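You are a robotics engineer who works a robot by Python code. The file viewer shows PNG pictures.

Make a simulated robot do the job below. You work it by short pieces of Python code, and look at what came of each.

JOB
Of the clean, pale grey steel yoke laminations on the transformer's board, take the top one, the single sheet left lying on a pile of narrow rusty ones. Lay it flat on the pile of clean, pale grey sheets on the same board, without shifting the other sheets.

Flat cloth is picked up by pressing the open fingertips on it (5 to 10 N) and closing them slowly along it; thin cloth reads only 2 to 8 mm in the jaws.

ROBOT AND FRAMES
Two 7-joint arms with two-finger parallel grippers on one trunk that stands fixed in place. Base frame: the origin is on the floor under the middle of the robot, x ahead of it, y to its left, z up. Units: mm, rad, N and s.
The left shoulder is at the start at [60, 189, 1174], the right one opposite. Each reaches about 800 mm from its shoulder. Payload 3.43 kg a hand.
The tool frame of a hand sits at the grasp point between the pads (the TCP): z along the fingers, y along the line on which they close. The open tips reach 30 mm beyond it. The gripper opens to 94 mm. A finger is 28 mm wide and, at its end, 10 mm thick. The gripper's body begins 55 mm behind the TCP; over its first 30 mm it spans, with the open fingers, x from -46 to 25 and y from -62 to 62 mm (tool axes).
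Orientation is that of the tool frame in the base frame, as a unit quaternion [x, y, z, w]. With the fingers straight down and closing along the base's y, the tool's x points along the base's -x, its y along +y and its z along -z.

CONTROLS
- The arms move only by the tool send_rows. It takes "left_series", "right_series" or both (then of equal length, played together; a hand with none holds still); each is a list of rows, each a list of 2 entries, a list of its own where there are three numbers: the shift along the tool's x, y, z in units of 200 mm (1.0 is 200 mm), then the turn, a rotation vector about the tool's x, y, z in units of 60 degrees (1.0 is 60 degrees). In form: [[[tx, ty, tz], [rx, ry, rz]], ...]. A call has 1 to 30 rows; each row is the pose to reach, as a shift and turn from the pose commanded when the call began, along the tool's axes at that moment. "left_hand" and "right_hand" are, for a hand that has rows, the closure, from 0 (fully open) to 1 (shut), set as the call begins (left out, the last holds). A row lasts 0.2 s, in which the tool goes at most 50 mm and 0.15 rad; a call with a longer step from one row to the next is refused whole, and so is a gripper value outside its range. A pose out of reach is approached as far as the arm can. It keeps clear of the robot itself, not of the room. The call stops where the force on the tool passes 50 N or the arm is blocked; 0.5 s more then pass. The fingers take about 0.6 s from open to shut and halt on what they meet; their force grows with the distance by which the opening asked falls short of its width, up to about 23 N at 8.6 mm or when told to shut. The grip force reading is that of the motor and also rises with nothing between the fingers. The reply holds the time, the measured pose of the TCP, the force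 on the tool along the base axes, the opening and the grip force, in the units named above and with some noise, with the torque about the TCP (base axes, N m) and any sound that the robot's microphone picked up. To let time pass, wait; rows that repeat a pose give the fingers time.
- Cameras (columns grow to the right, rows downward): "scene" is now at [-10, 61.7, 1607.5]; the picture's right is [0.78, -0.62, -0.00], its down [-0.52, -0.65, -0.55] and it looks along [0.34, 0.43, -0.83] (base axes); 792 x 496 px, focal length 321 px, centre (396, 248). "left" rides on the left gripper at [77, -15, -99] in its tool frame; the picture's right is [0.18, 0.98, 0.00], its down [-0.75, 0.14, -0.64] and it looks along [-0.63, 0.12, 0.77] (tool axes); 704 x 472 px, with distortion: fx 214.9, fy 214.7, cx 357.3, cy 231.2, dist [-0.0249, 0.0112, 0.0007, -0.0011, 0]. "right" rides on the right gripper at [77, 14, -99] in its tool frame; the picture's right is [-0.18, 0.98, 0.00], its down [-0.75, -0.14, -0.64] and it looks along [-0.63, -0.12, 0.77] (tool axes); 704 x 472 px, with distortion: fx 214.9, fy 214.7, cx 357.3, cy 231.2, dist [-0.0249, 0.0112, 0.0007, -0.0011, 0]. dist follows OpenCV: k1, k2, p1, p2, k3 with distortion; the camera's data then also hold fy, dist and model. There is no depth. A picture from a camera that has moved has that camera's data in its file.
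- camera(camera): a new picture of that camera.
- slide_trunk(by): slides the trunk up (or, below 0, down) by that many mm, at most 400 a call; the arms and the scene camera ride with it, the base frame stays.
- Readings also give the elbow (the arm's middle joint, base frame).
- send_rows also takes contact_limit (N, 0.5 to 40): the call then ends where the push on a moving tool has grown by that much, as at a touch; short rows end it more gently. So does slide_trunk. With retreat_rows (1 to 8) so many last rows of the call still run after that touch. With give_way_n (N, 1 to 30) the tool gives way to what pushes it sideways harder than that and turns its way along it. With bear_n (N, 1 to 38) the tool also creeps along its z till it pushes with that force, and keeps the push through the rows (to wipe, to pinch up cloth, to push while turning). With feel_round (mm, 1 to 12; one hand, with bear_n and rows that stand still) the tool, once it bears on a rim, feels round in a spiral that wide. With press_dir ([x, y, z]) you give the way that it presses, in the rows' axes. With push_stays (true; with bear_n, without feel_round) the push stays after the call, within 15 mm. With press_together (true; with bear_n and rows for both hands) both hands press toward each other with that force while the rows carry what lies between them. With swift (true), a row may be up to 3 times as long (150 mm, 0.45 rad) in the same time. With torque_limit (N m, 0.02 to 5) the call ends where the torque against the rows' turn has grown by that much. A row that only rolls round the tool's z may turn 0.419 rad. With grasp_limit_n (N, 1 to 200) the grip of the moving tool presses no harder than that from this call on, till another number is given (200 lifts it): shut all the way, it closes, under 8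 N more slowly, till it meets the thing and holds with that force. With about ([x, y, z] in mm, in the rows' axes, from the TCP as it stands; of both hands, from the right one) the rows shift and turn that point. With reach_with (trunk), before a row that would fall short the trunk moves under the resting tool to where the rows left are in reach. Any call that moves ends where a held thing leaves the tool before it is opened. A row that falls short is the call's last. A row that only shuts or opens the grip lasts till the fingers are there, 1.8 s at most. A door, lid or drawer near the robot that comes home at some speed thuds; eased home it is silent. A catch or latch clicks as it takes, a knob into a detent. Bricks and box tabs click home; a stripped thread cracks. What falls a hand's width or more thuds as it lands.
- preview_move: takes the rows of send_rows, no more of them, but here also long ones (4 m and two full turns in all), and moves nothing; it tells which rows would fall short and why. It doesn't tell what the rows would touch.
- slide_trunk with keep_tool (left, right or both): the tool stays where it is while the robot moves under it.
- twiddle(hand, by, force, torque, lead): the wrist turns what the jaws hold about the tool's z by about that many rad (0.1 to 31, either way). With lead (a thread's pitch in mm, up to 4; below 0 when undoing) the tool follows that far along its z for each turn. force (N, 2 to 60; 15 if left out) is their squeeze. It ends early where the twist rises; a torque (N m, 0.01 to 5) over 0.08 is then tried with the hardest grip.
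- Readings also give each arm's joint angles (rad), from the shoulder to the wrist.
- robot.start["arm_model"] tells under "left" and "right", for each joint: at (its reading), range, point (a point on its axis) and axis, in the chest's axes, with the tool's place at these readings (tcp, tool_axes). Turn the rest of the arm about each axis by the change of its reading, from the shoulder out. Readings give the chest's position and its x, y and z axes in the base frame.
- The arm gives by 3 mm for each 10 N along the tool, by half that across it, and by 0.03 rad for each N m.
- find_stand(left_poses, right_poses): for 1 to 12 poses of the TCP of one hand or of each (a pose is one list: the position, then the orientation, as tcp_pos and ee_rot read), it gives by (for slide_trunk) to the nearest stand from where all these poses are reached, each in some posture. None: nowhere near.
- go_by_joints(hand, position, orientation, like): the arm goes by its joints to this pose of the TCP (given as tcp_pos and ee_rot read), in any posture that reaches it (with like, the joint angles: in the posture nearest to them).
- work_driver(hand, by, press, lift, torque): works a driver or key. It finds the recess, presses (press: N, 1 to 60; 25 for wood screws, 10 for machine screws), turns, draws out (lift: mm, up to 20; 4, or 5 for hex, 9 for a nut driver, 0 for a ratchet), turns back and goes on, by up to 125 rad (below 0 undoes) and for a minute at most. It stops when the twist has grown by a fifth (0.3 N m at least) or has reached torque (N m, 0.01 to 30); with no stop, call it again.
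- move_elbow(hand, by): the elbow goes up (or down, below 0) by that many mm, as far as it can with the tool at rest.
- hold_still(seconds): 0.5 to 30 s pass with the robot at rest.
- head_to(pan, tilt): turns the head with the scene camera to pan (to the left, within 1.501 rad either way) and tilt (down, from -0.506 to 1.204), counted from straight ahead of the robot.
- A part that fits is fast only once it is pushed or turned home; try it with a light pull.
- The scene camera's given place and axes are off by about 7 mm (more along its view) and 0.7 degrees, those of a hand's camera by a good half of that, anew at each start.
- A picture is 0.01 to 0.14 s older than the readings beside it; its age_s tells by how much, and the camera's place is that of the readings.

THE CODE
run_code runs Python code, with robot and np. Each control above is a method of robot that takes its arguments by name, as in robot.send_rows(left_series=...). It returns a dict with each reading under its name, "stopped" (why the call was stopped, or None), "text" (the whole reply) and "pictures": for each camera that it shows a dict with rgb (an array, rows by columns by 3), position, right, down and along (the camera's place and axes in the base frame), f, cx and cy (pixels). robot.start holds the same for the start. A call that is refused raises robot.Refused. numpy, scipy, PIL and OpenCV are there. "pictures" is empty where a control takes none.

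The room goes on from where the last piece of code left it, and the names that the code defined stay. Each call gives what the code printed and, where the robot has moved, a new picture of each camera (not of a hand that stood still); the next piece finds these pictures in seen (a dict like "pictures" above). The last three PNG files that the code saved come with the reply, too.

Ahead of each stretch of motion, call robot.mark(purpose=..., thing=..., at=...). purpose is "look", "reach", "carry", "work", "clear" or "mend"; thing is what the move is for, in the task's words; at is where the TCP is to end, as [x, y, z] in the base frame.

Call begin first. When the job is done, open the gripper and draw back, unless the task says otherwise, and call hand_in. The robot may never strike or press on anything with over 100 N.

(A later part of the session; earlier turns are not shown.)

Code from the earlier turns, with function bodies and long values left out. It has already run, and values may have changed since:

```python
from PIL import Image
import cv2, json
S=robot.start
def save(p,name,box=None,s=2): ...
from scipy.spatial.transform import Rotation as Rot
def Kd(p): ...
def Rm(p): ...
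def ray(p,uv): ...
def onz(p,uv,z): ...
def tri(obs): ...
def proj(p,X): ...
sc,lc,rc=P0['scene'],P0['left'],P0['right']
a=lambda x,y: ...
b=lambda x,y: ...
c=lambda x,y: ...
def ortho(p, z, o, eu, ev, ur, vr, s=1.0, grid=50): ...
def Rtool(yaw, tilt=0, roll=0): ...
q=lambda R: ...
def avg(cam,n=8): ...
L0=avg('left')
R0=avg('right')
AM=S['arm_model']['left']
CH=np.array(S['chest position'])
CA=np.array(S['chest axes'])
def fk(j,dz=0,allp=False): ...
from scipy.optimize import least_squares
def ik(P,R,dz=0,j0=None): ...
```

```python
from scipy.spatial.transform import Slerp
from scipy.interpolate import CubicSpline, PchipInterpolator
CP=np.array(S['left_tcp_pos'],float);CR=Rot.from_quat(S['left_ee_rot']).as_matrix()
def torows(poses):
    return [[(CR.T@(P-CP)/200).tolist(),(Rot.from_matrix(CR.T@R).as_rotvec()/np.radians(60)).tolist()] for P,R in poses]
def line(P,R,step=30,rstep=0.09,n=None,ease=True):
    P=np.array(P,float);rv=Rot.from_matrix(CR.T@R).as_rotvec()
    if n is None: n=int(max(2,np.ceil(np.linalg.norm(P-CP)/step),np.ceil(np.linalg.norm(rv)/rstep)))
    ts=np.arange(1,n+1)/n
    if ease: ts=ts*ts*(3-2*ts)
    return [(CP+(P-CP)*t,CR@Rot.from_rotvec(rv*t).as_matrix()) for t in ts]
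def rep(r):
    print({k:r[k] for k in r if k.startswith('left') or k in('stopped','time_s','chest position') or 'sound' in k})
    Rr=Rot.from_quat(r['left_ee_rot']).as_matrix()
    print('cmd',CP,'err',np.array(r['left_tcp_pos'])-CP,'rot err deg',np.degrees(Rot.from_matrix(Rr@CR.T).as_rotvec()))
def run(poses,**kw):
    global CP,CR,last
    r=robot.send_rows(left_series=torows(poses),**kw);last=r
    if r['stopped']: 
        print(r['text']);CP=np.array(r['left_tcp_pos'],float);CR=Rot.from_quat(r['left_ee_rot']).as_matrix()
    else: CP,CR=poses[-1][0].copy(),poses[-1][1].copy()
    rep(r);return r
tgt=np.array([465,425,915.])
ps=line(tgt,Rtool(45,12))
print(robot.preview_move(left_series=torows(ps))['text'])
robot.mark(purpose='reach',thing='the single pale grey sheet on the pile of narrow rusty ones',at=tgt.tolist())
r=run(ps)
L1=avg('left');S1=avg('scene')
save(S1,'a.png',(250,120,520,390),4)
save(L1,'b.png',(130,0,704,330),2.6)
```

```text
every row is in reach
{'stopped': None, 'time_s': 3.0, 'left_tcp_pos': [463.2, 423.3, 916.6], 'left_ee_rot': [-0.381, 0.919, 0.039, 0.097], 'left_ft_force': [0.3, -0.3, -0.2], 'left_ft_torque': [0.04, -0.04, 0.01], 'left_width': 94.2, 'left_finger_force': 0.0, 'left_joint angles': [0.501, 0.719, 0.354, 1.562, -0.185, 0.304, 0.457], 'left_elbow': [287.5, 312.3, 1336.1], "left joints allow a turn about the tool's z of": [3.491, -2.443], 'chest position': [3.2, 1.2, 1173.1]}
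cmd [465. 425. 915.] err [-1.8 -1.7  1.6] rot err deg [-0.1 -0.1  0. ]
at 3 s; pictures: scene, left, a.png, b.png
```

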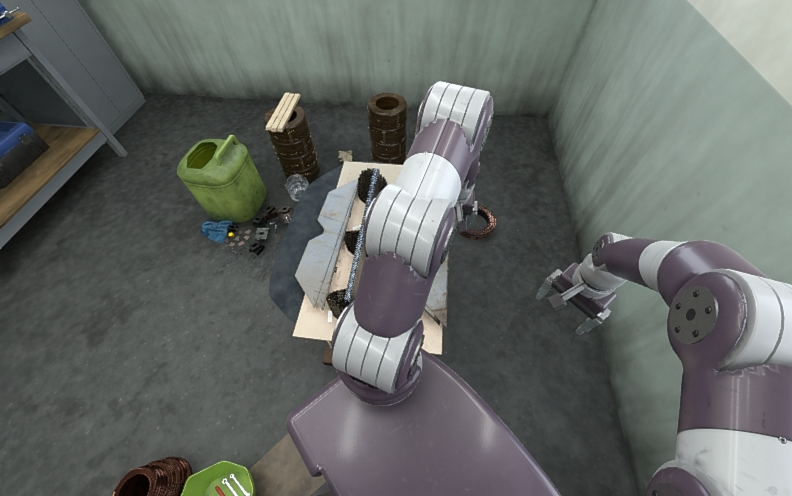

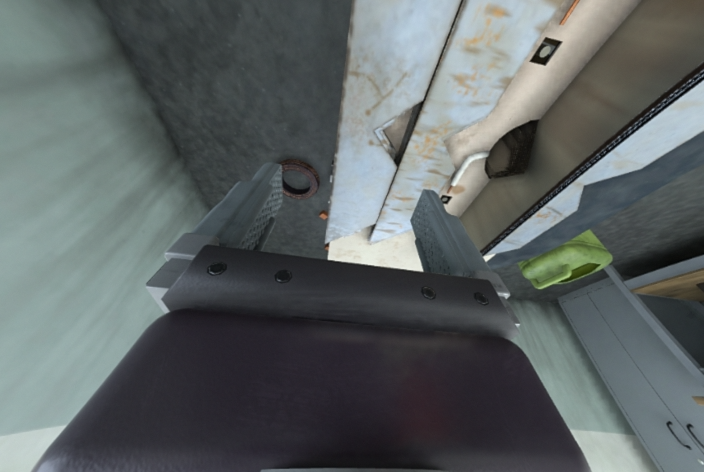

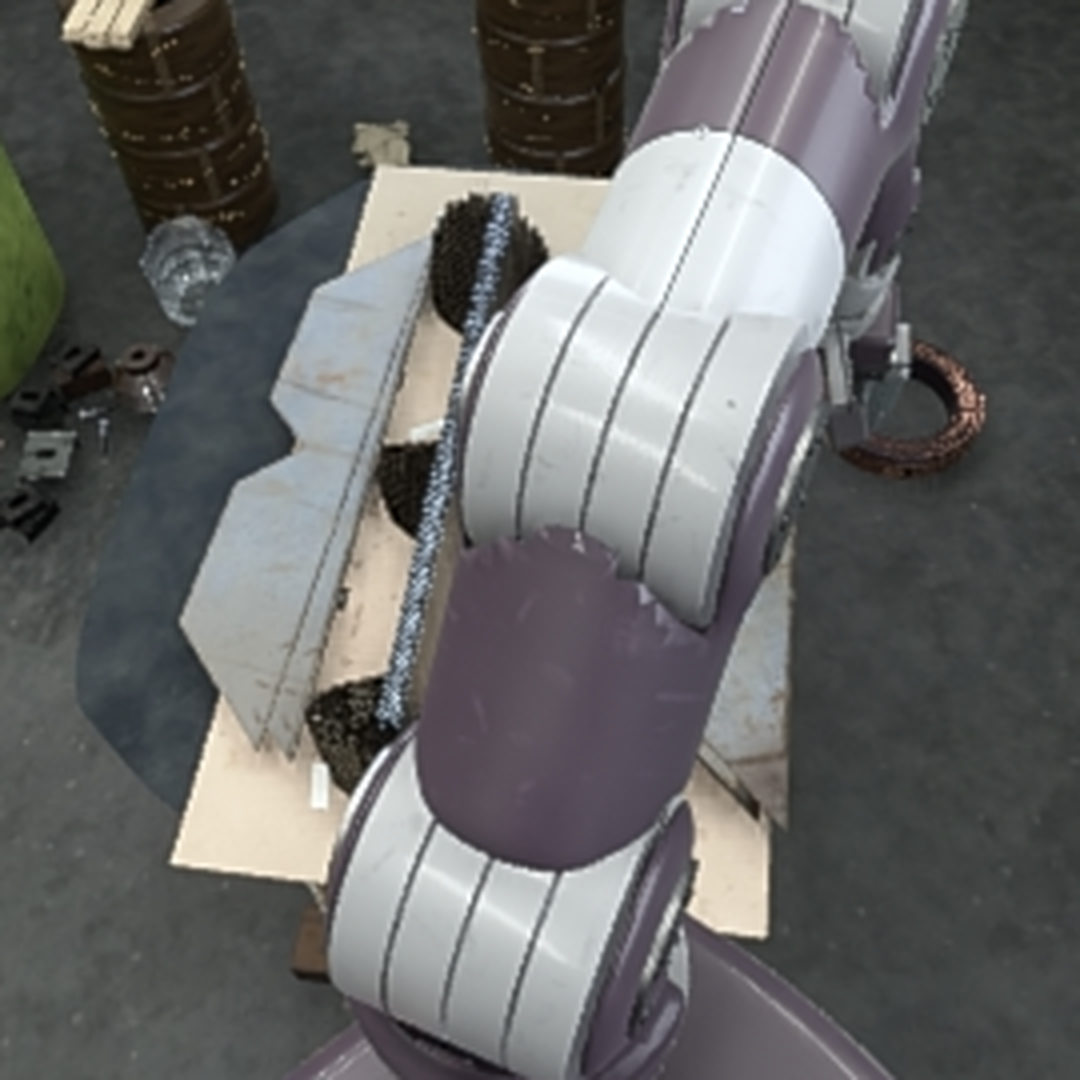

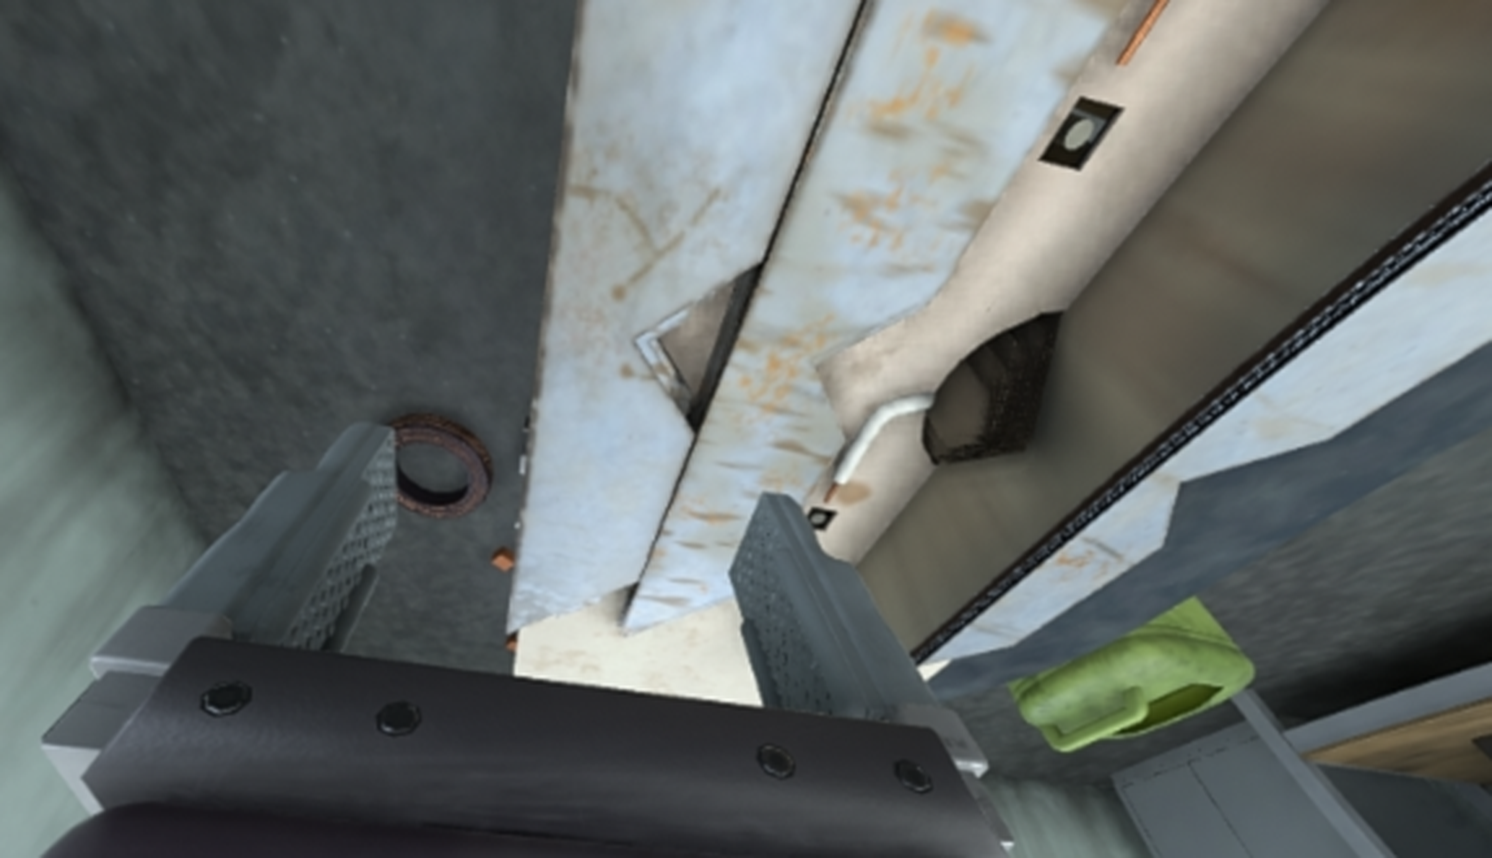

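```python
eu=np.array([1,1,0])/2**.5;ev=np.array([-1,1,0])/2**.5
B=lambda X:np.array([X@eu,X@ev,X[2]])
W=lambda u,v,z:u*eu+v*ev+np.array([0,0,z])
def T(n,obs):
    x,e=tri(obs);print(n,'uvz',B(x),'xyz',x,e);return x
T('sheet notch',[(L0,b(561,527)),(L1,b(633,341))])
T('rust dot',[(L0,b(526,513)),(L1,b(619,292))])
T('mid pile notch',[(L0,b(699,433)),(L1,b(816,365))])
T('nut1',[(L0,b(713,155)),(L1,b(1079,133))])
T('nut2',[(L0,b(863,503)),(L1,b(821,518))])
T('stain',[(L0,b(864,464)),(L1,b(852,493))])
T('left notch',[(L0,b(1268,152)),(L1,b(1181,483))])
T('left c1',[(L0,b(1372,190)),(L1,b(1164,546))])
T('left c2',[(L0,b(1309,430)),(L1,b(1011,646))])
T('yoke far end',[(L0,b(1078,702)),(S1,a(503,196))])
ims=[ortho(p,718,(0,0),eu,ev,(340,1060),(-90,130),2.0,50) for p in (L0,L1,R0)]
Image.fromarray(np.vstack(ims)).save('a.png')
ims=[ortho(p,718,(0,0),eu,ev,(280,1060),(140,480),1.6,50) for p in (L0,L1,S1)]
Image.fromarray(np.vstack(ims)).save('b.png')
```

```text
sheet notch uvz [668.   -7.  710.7] xyz [477.3 467.4 710.7] [2.4, 2.4]
rust dot uvz [646.4 -19.4 710.1] xyz [470.8 443.3 710.1] [1.9, 1.9]
mid pile notch uvz [666.9  97.2 697.6] xyz [402.8 540.3 697.6] [1.7, 1.7]
nut1 uvz [554.  168.4 673.4] xyz [272.7 510.9 673.4] [1.9, 1.9]
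nut2 uvz [785.4 167.6 680.6] xyz [436.8 673.8 680.6] [1.8, 1.8]
stain uvz [758.  177.6 679.4] xyz [410.4 661.6 679.4] [2.6, 2.6]
left notch uvz [698.  381.1 687.4] xyz [224.1 763.1 687.4] [0.1, 0.1]
left c1 uvz [743.2 417.3 693.2] xyz [230.5 820.6 693.2] [2.1, 2.1]
left c2 uvz [887.1 415.6 688.4] xyz [333.4 921.2 688.4] [2.8, 2.8]
yoke far end uvz [906.7 223.5 798.7] xyz [483.1 799.2 798.7] [3.2, 3.2]
at 3 s; pictures: a.png, b.png
```

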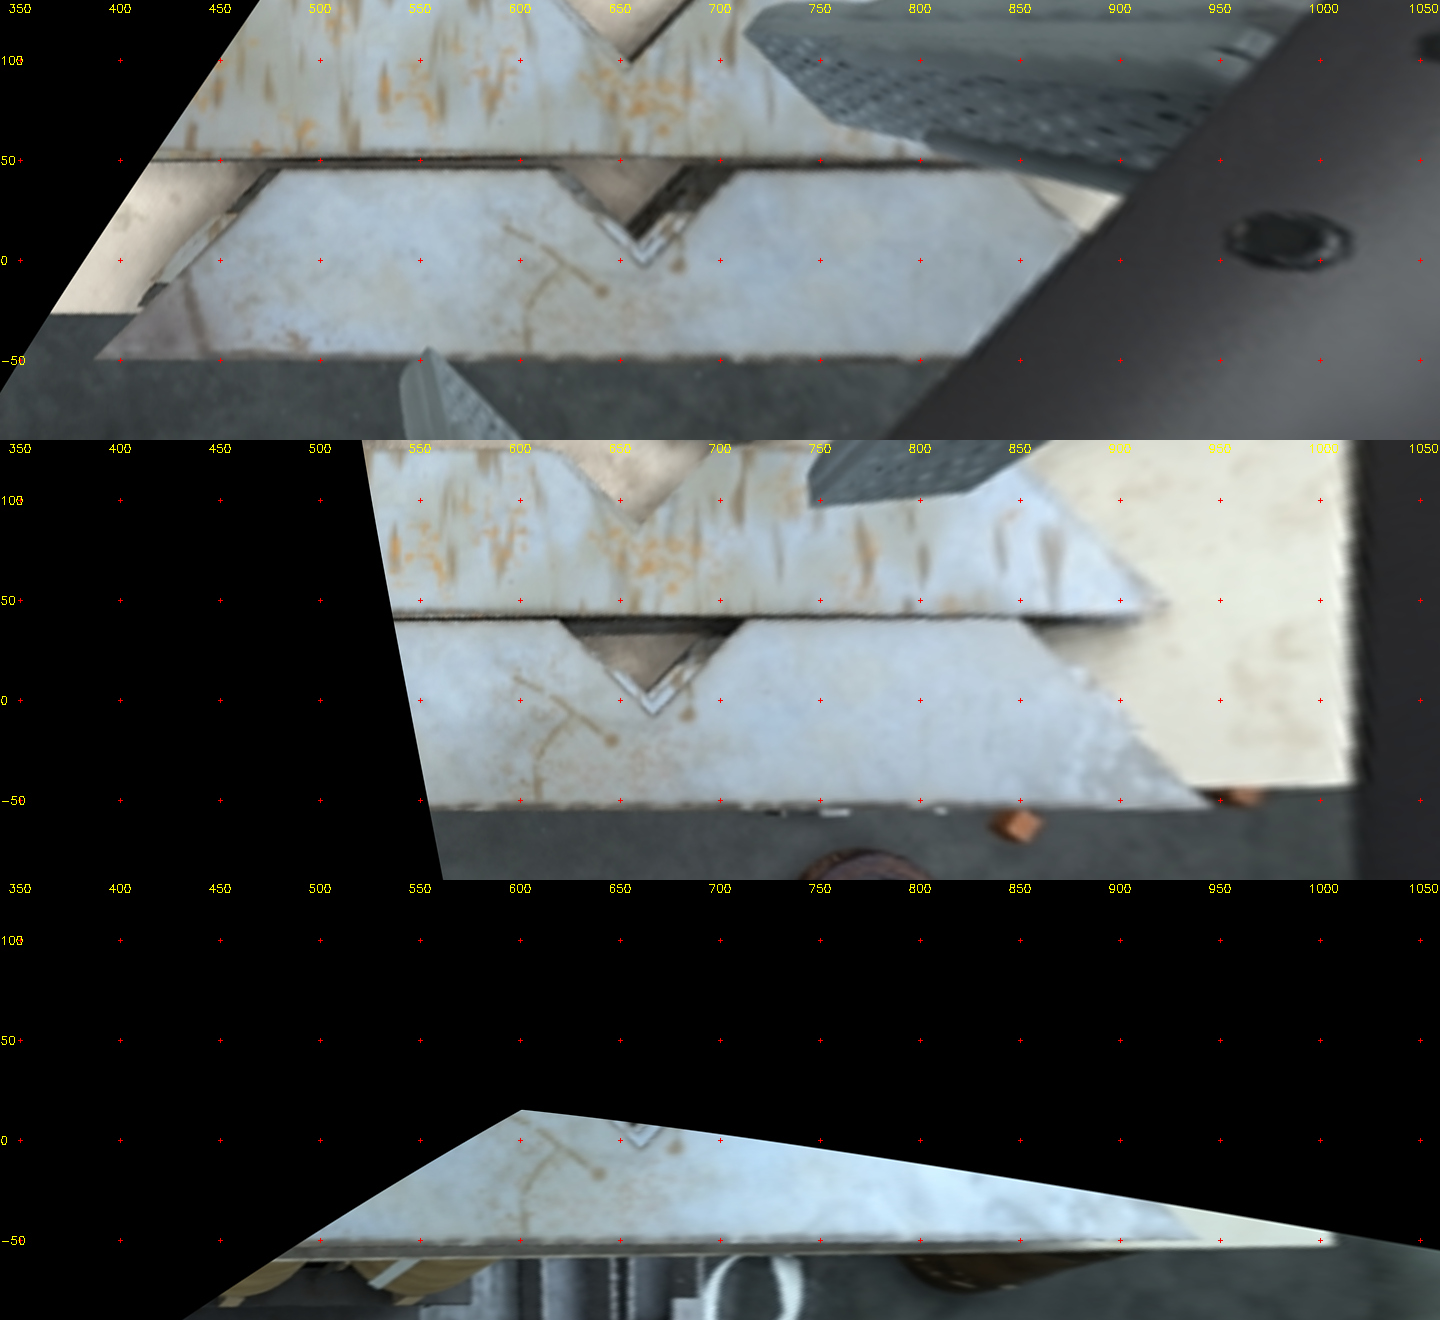

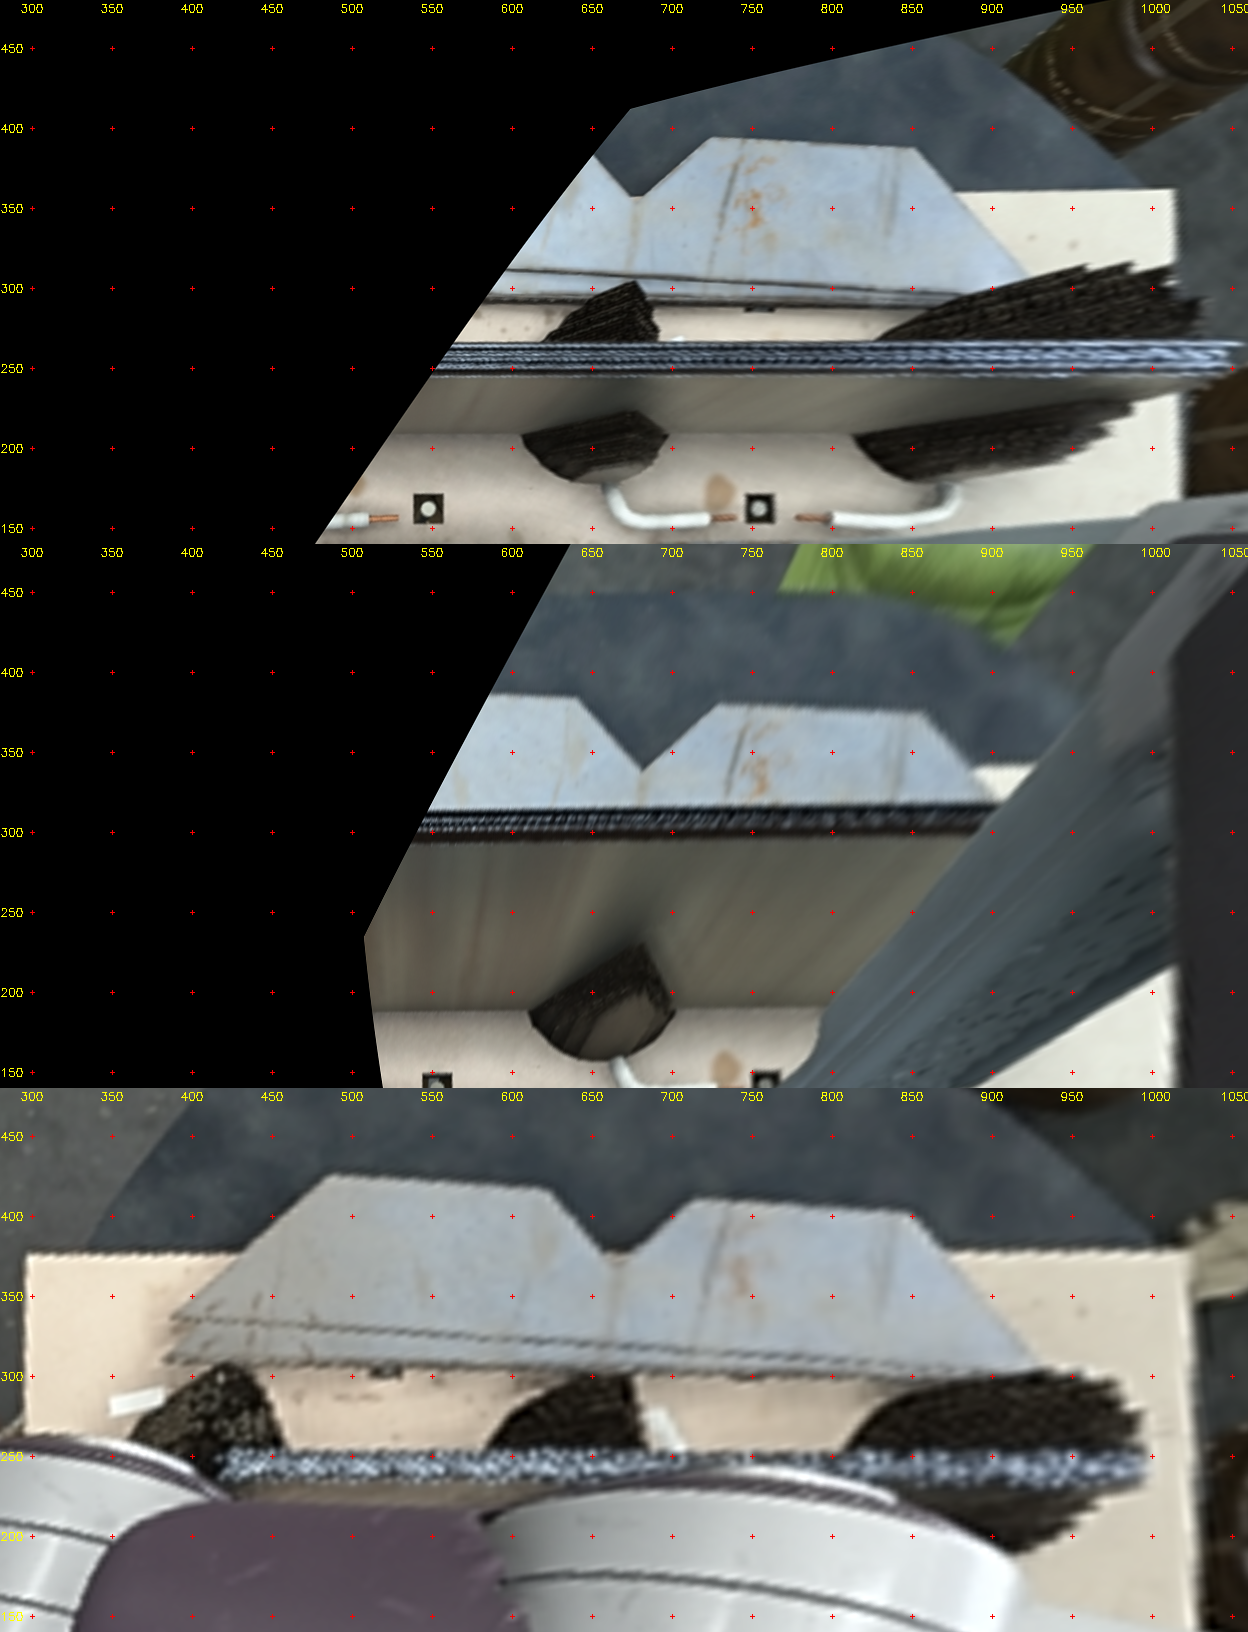

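```python
robot.mark(purpose='reach',thing='the single pale grey sheet on the pile of narrow rusty ones',at=[465,425,805])
r=robot.slide_trunk(by=-110); CP=CP+[0,0,-110]; rep(r)
L2=avg('left');S2=avg('scene');R2=avg('right')
save(L2,'b.png',(130,0,704,330),2.6)
save(L2,'a.png',(290,90,470,240),7)
save(R2,'c.png',(440,0,704,330),4)
```

```text
{'stopped': None, 'time_s': 5.0, 'left_tcp_pos': [463.5, 422.4, 805.4], 'left_ee_rot': [-0.381, 0.919, 0.039, 0.096], 'left_ft_force': [-0.5, -0.4, 0.2], 'left_ft_torque': [0.0, -0.01, 0.01], 'left_width': 94.2, 'left_finger_force': 0.0, 'left_joint angles': [0.501, 0.726, 0.349, 1.564, -0.188, 0.3, 0.461], 'left_elbow': [288.6, 314.0, 1228.2], 'chest position': [2.9, 2.4, 1064.4]}
cmd [465. 425. 805.] err [-1.5 -2.6  0.4] rot err deg [-0.1  0.   0. ]
at 5 s; pictures: scene, right, left, b.png, a.png, c.png
```

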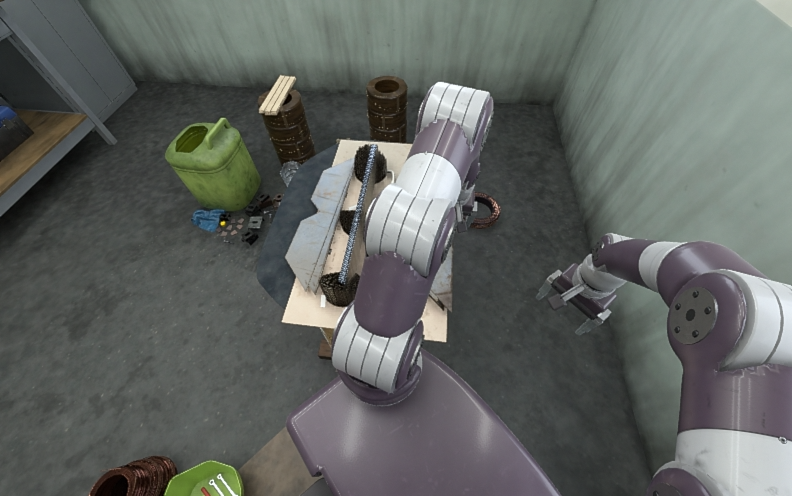

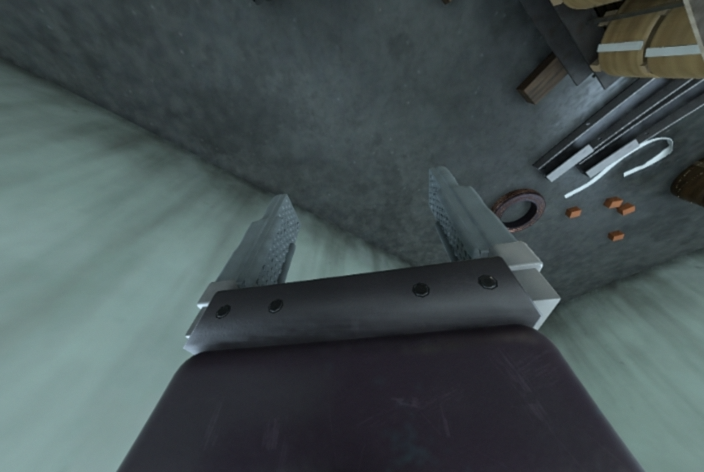

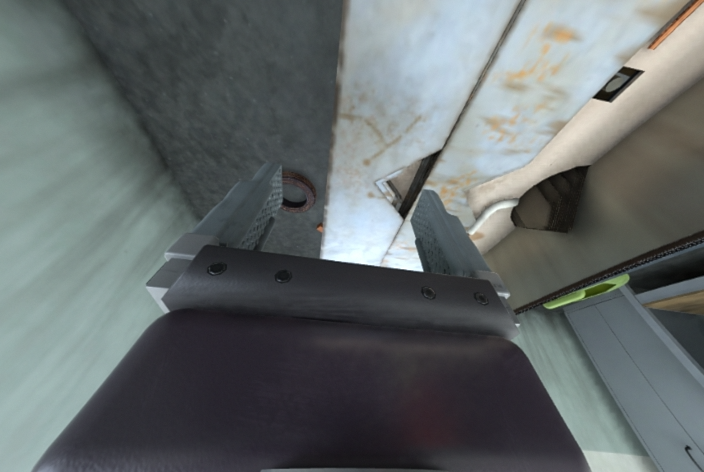

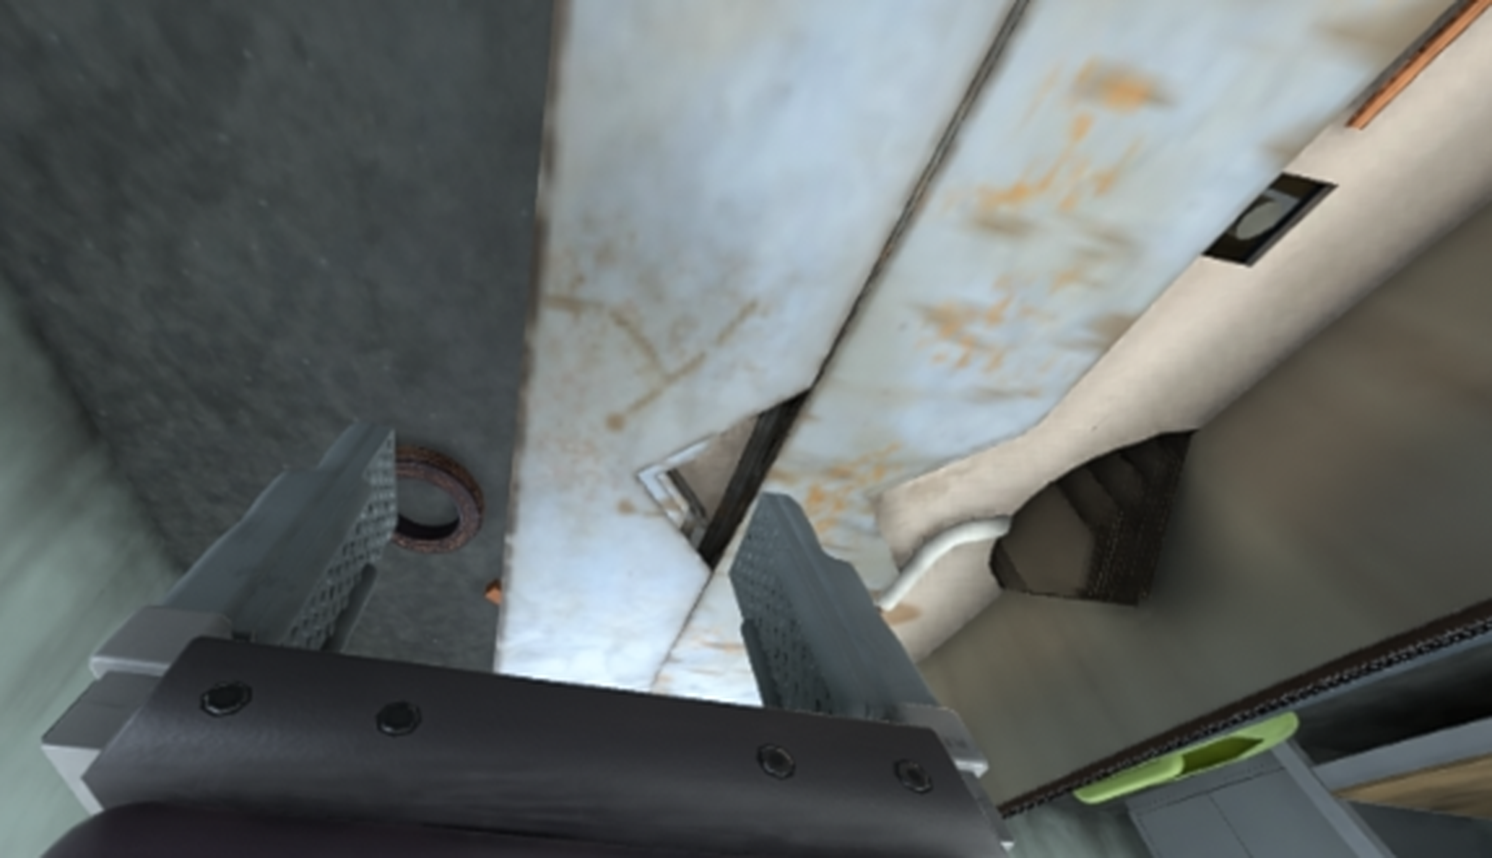

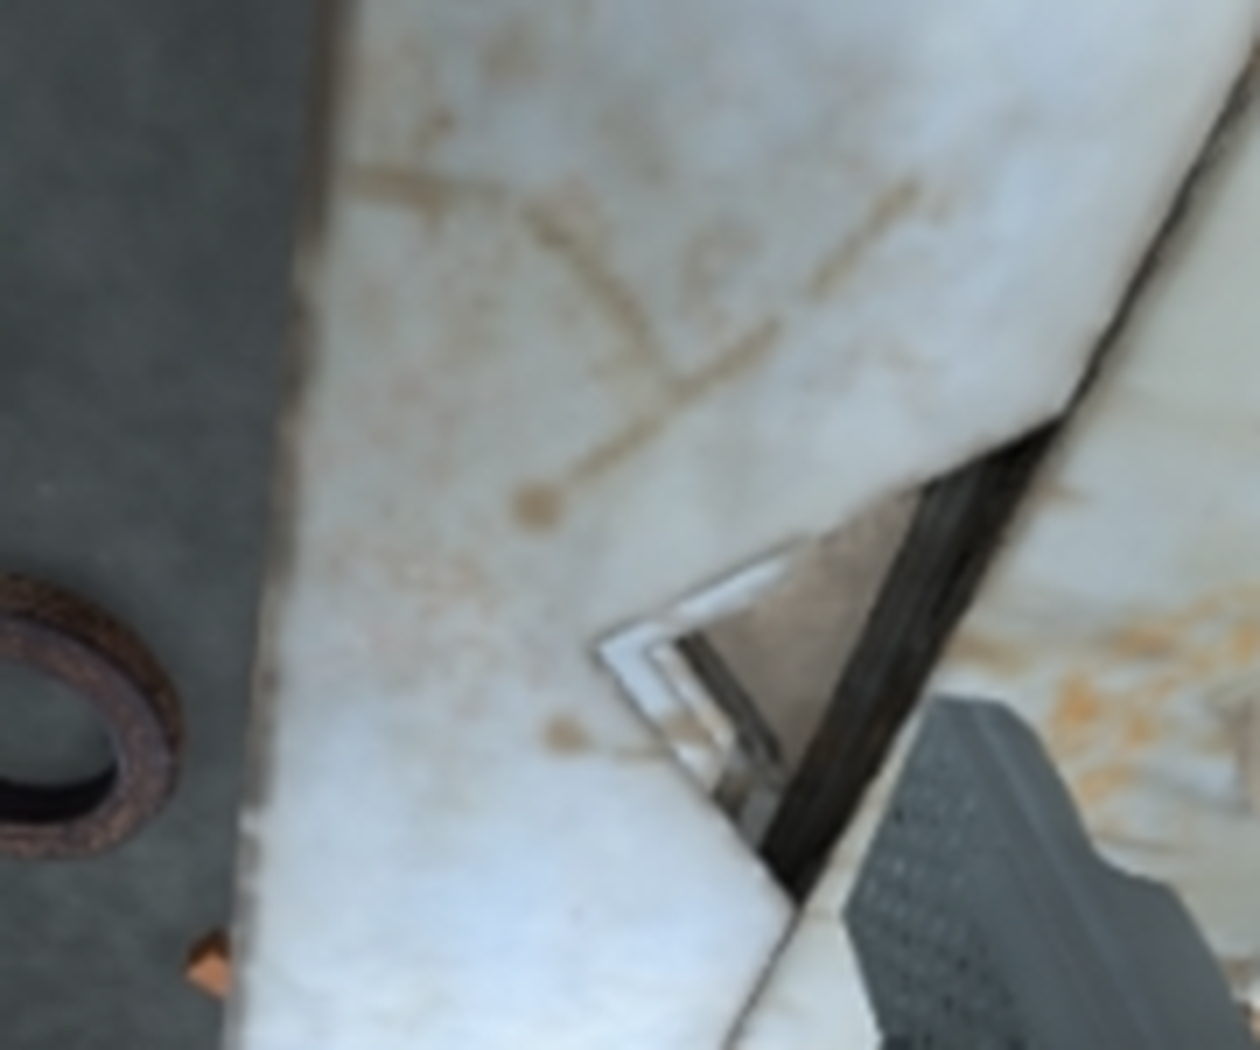

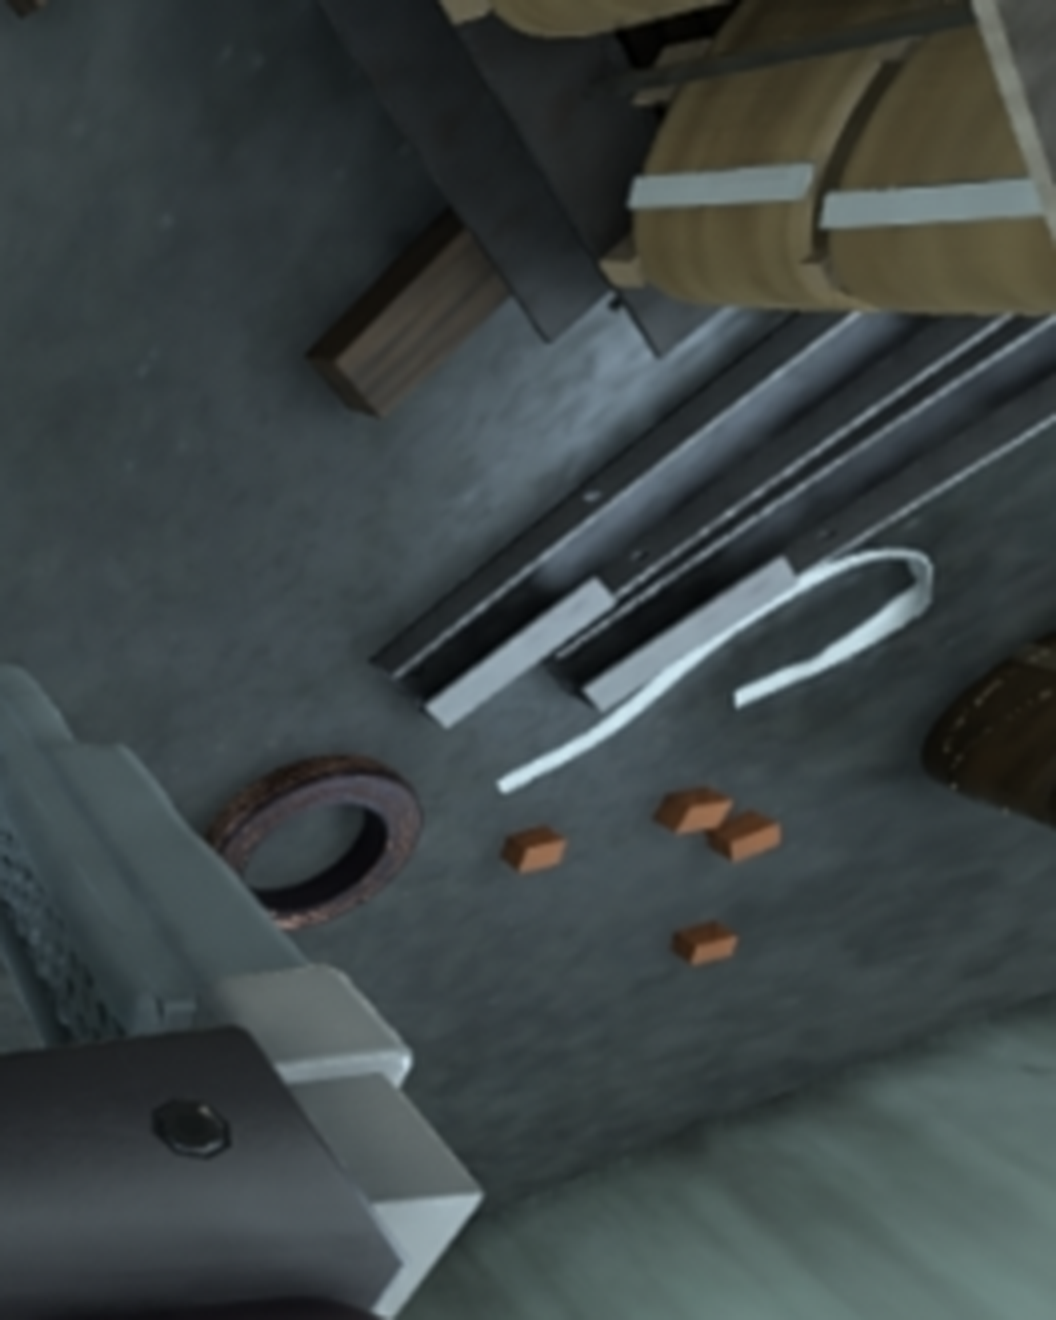

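```python
def corr(p,x):
    # mount correction: x[:3] shift in camera axes, x[3:6] rotvec in camera axes
    R=Rm(p);o=dict(p);o['position']=np.array(p['position'])+R.T@x[:3]
    R2_=(R.T@Rot.from_rotvec(x[3:6]).as_matrix()).T
    o['right'],o['down'],o['along']=R2_;return o
def feat(im):
    f=im.astype(np.float32); g=f[...,2]*1.0-0.35*f[...,0]
    return cv2.GaussianBlur(g,(0,0),2.0)-cv2.GaussianBlur(g,(0,0),14)
handmask=np.ones((472,704),np.uint8)
cv2.fillPoly(handmask,[np.array([(20,472),(140,320),(140,280),(165,238),(235,176),(266,157),(288,160),(288,210),(272,248),(415,264),(406,218),(420,184),(440,186),(465,212),(512,285),(530,335),(600,472)],np.int32)],0)
def valid(p,X):
    uv=proj(p,X);h,w=p['rgb'].shape[:2]
    ok=(uv[:,0]>2)&(uv[:,0]<w-3)&(uv[:,1]>2)&(uv[:,1]<h-3)
    if not ok.all(): return False
    return bool(handmask[uv[:,1].astype(int),uv[:,0].astype(int)].all()) if w==704 else True
def matches(views,ref,z,ur,vr,hw=11,sr=9,step=12,thr=0.8):
    s=2.;pad=hw+sr+2;UR=(ur[0]-pad,ur[1]+pad);VR=(vr[0]-pad,vr[1]+pad)
    O={k:feat(ortho(p,z,(0,0),eu,ev,UR,VR,s,0)) for k,p in views.items()}
    out=[]
    for u in np.arange(ur[0],ur[1]+.1,step):
        for v in np.arange(vr[0],vr[1]+.1,step):
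            x=int((u-UR[0])*s);y=int((VR[1]-v)*s);h=int(hw*s);r_=int(sr*s)
            cs=np.array([W(u+i*hw*1.3,v+j*hw*1.3,z) for i in(-1,1) for j in(-1,1)])
            if not valid(views[ref],cs): continue
            t=O[ref][y-h:y+h+1,x-h:x+h+1]
            gy,gx=np.gradient(t);e=np.linalg.eigvalsh([[np.mean(gx*gx),np.mean(gx*gy)],[np.mean(gx*gy),np.mean(gy*gy)]])
            if e[0]<0.12 or e[0]/e[1]<0.15: continue
            ob={ref:proj(views[ref],W(u,v,z))[0]}
            for k in views:
                if k==ref or not valid(views[k],cs): continue
                m=cv2.matchTemplate(O[k][y-h-r_:y+h+r_+1,x-h-r_:x+h+r_+1],t,cv2.TM_CCOEFF_NORMED)
                _,mx,_,(i,j)=cv2.minMaxLoc(m)
                if mx<thr or min(i,j)==0 or max(i,j)==2*r_: continue
                di=.5*(m[j,i-1]-m[j,i+1])/(m[j,i-1]-2*mx+m[j,i+1]);dj=.5*(m[j-1,i]-m[j+1,i])/(m[j-1,i]-2*mx+m[j+1,i])
                ob[k]=proj(views[k],W(u+(i+di-r_)/s,v-(j+dj-r_)/s,z))[0]
            if len(ob)>1: out.append((W(u,v,z),ob))
    return out
V={'L0':L0,'L1':L1,'L2':L2}
G={'sheet':matches(V,'L1',710,(560,700),(-34,-20),step=7)+matches(V,'L1',710,(570,625),(-13,15),step=7),
   'mid':matches(V,'L1',704,(540,630),(66,110))+matches(V,'L1',704,(640,700),(66,78))+matches(V,'L1',704,(705,850),(66,110)),
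   'board':matches(V,'L1',682,(548,560),(160,172),hw=16,step=6)+matches(V,'L1',682,(752,788),(164,176),hw=16,step=12),
   'left':matches({'L0':L0,'L1':L1},'L1',692,(735,885),(385,415),hw=16,step=15)}
print({k:len(v) for k,v in G.items()})
def solve(G,V,pose_sig=(0.4,0.0012)):
    ks=list(V);gs=list(G)
    z0=[np.mean([m[0][2] for m in G[g]]) for g in gs]
    N={}
    for g in gs:
        for n,(X,ob) in enumerate(G[g]):
            for k,uv in ob.items():
                N[g,n,k]=Rm(V[k])@ray(V[k],uv)[1]
    def cams(x): return {k:corr(corr(V[k],x[:6]),x[6+len(gs)+6*i:12+len(gs)+6*i]) for i,k in enumerate(ks)}
    def f(x):
        C=cams(x);RR={k:Rm(C[k]).T for k in C};res=[]
        for gi,g in enumerate(gs):
            z=x[6+gi]
            for n,(X,ob) in enumerate(G[g]):
                ps=[]
                for k in ob:
                    d=RR[k]@N[g,n,k];o=C[k]['position'];ps.append((o+d*(z-o[2])/d[2])[:2])
                ps=np.array(ps);res.append(((ps-ps.mean(0))/0.5).ravel())
        return np.r_[np.concatenate(res),x[:3]/2.5,x[3:6]/0.005,(x[6+len(gs):].reshape(-1,2,3)/np.array(pose_sig)[None,:,None]).ravel()]
    s=least_squares(f,np.r_[np.zeros(6),z0,np.zeros(6*len(ks))],loss='soft_l1',x_scale='jac')
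    sd=np.sqrt(np.diag(np.linalg.inv(s.jac.T@s.jac)))
    print('mount',s.x[:3],np.round(np.degrees(s.x[3:6]),2).tolist(),'sd',sd[:3],{g:(round(s.x[6+i],1),round(sd[6+i],1)) for i,g in enumerate(gs)},'med res',np.median(abs(s.fun))*.5)
    return s.x,cams(s.x)
xm,C=solve(G,V)
for g in G:
    zs=[tri([(C[k],uv) for k,uv in ob.items()])[0][2] for X,ob in G[g] if 'L0' in ob];print(g,np.round(np.percentile(zs,[10,50,90]),1) if zs else None)
```

```text
{'sheet': 91, 'mid': 44, 'board': 9, 'left': 13}
mount [5.3 1.3 0.3] [0.54, -0.02, -0.19] sd [1.7 2.2 2.1] {'sheet': (np.float64(707.0), np.float64(3.3)), 'mid': (np.float64(698.1), np.float64(3.3)), 'board': (np.float64(674.8), np.float64(3.4)), 'left': (np.float64(687.2), np.float64(3.8))} med res 0.055684341000471704
sheet [706.7 707.  707.3]
mid [697.8 698.  698.3]
board [674.1 674.7 675.1]
left [686.6 687.  687.2]
at 5 s; pictures: none, as the robot has not moved
```

```python
ims=[ortho(C[k],707,(0,0),eu,ev,(600,740),(-70,70),5.0,10) for k in ('L0','L1','L2')]
ims.append(ortho(C['L0'],707,(0,0),eu,ev,(375,515),(-70,70),5.0,10))
Image.fromarray(np.vstack([np.hstack(ims[:2]),np.hstack(ims[2:])])).save('a.png')
st=robot.camera(camera='left');print([k for k in st])
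# camera in the tool frame
Pt=np.array(r['left_tcp_pos']);Rt=Rot.from_quat(r['left_ee_rot']).as_matrix()
def intool(p,Pt,Rt):
    o=dict(p);o['position']=Rt.T@(p['position']-Pt)
    for k in('right','down','along'):o[k]=Rt.T@p[k]
    return o
Tn=intool(L2,Pt,Rt);print(Tn['position'],Rm(Tn)*1000)
Tc=corr(Tn,xm[:6]);print(Tc['position'])
fm=np.mean([p['rgb'].astype(float) for p in(L0,L1,L2)],0)
fm=np.clip((fm-30)*2,0,255).astype(np.uint8)
save(fm,'b.png',(200,150,310,260),9);save(fm,'c.png',(390,175,500,285),9)
```

```text
['stopped', 'text', 'taken', 'pictures']
[ 77.2 -13.9 -98.8] [[ 185.4  982.6    1.7]
 [-752.   143.  -643.4]
 [-632.6  118.1  765.4]]
[ 77.   -8.5 -99.5]
at 5 s; pictures: a.png, b.png, c.png
```

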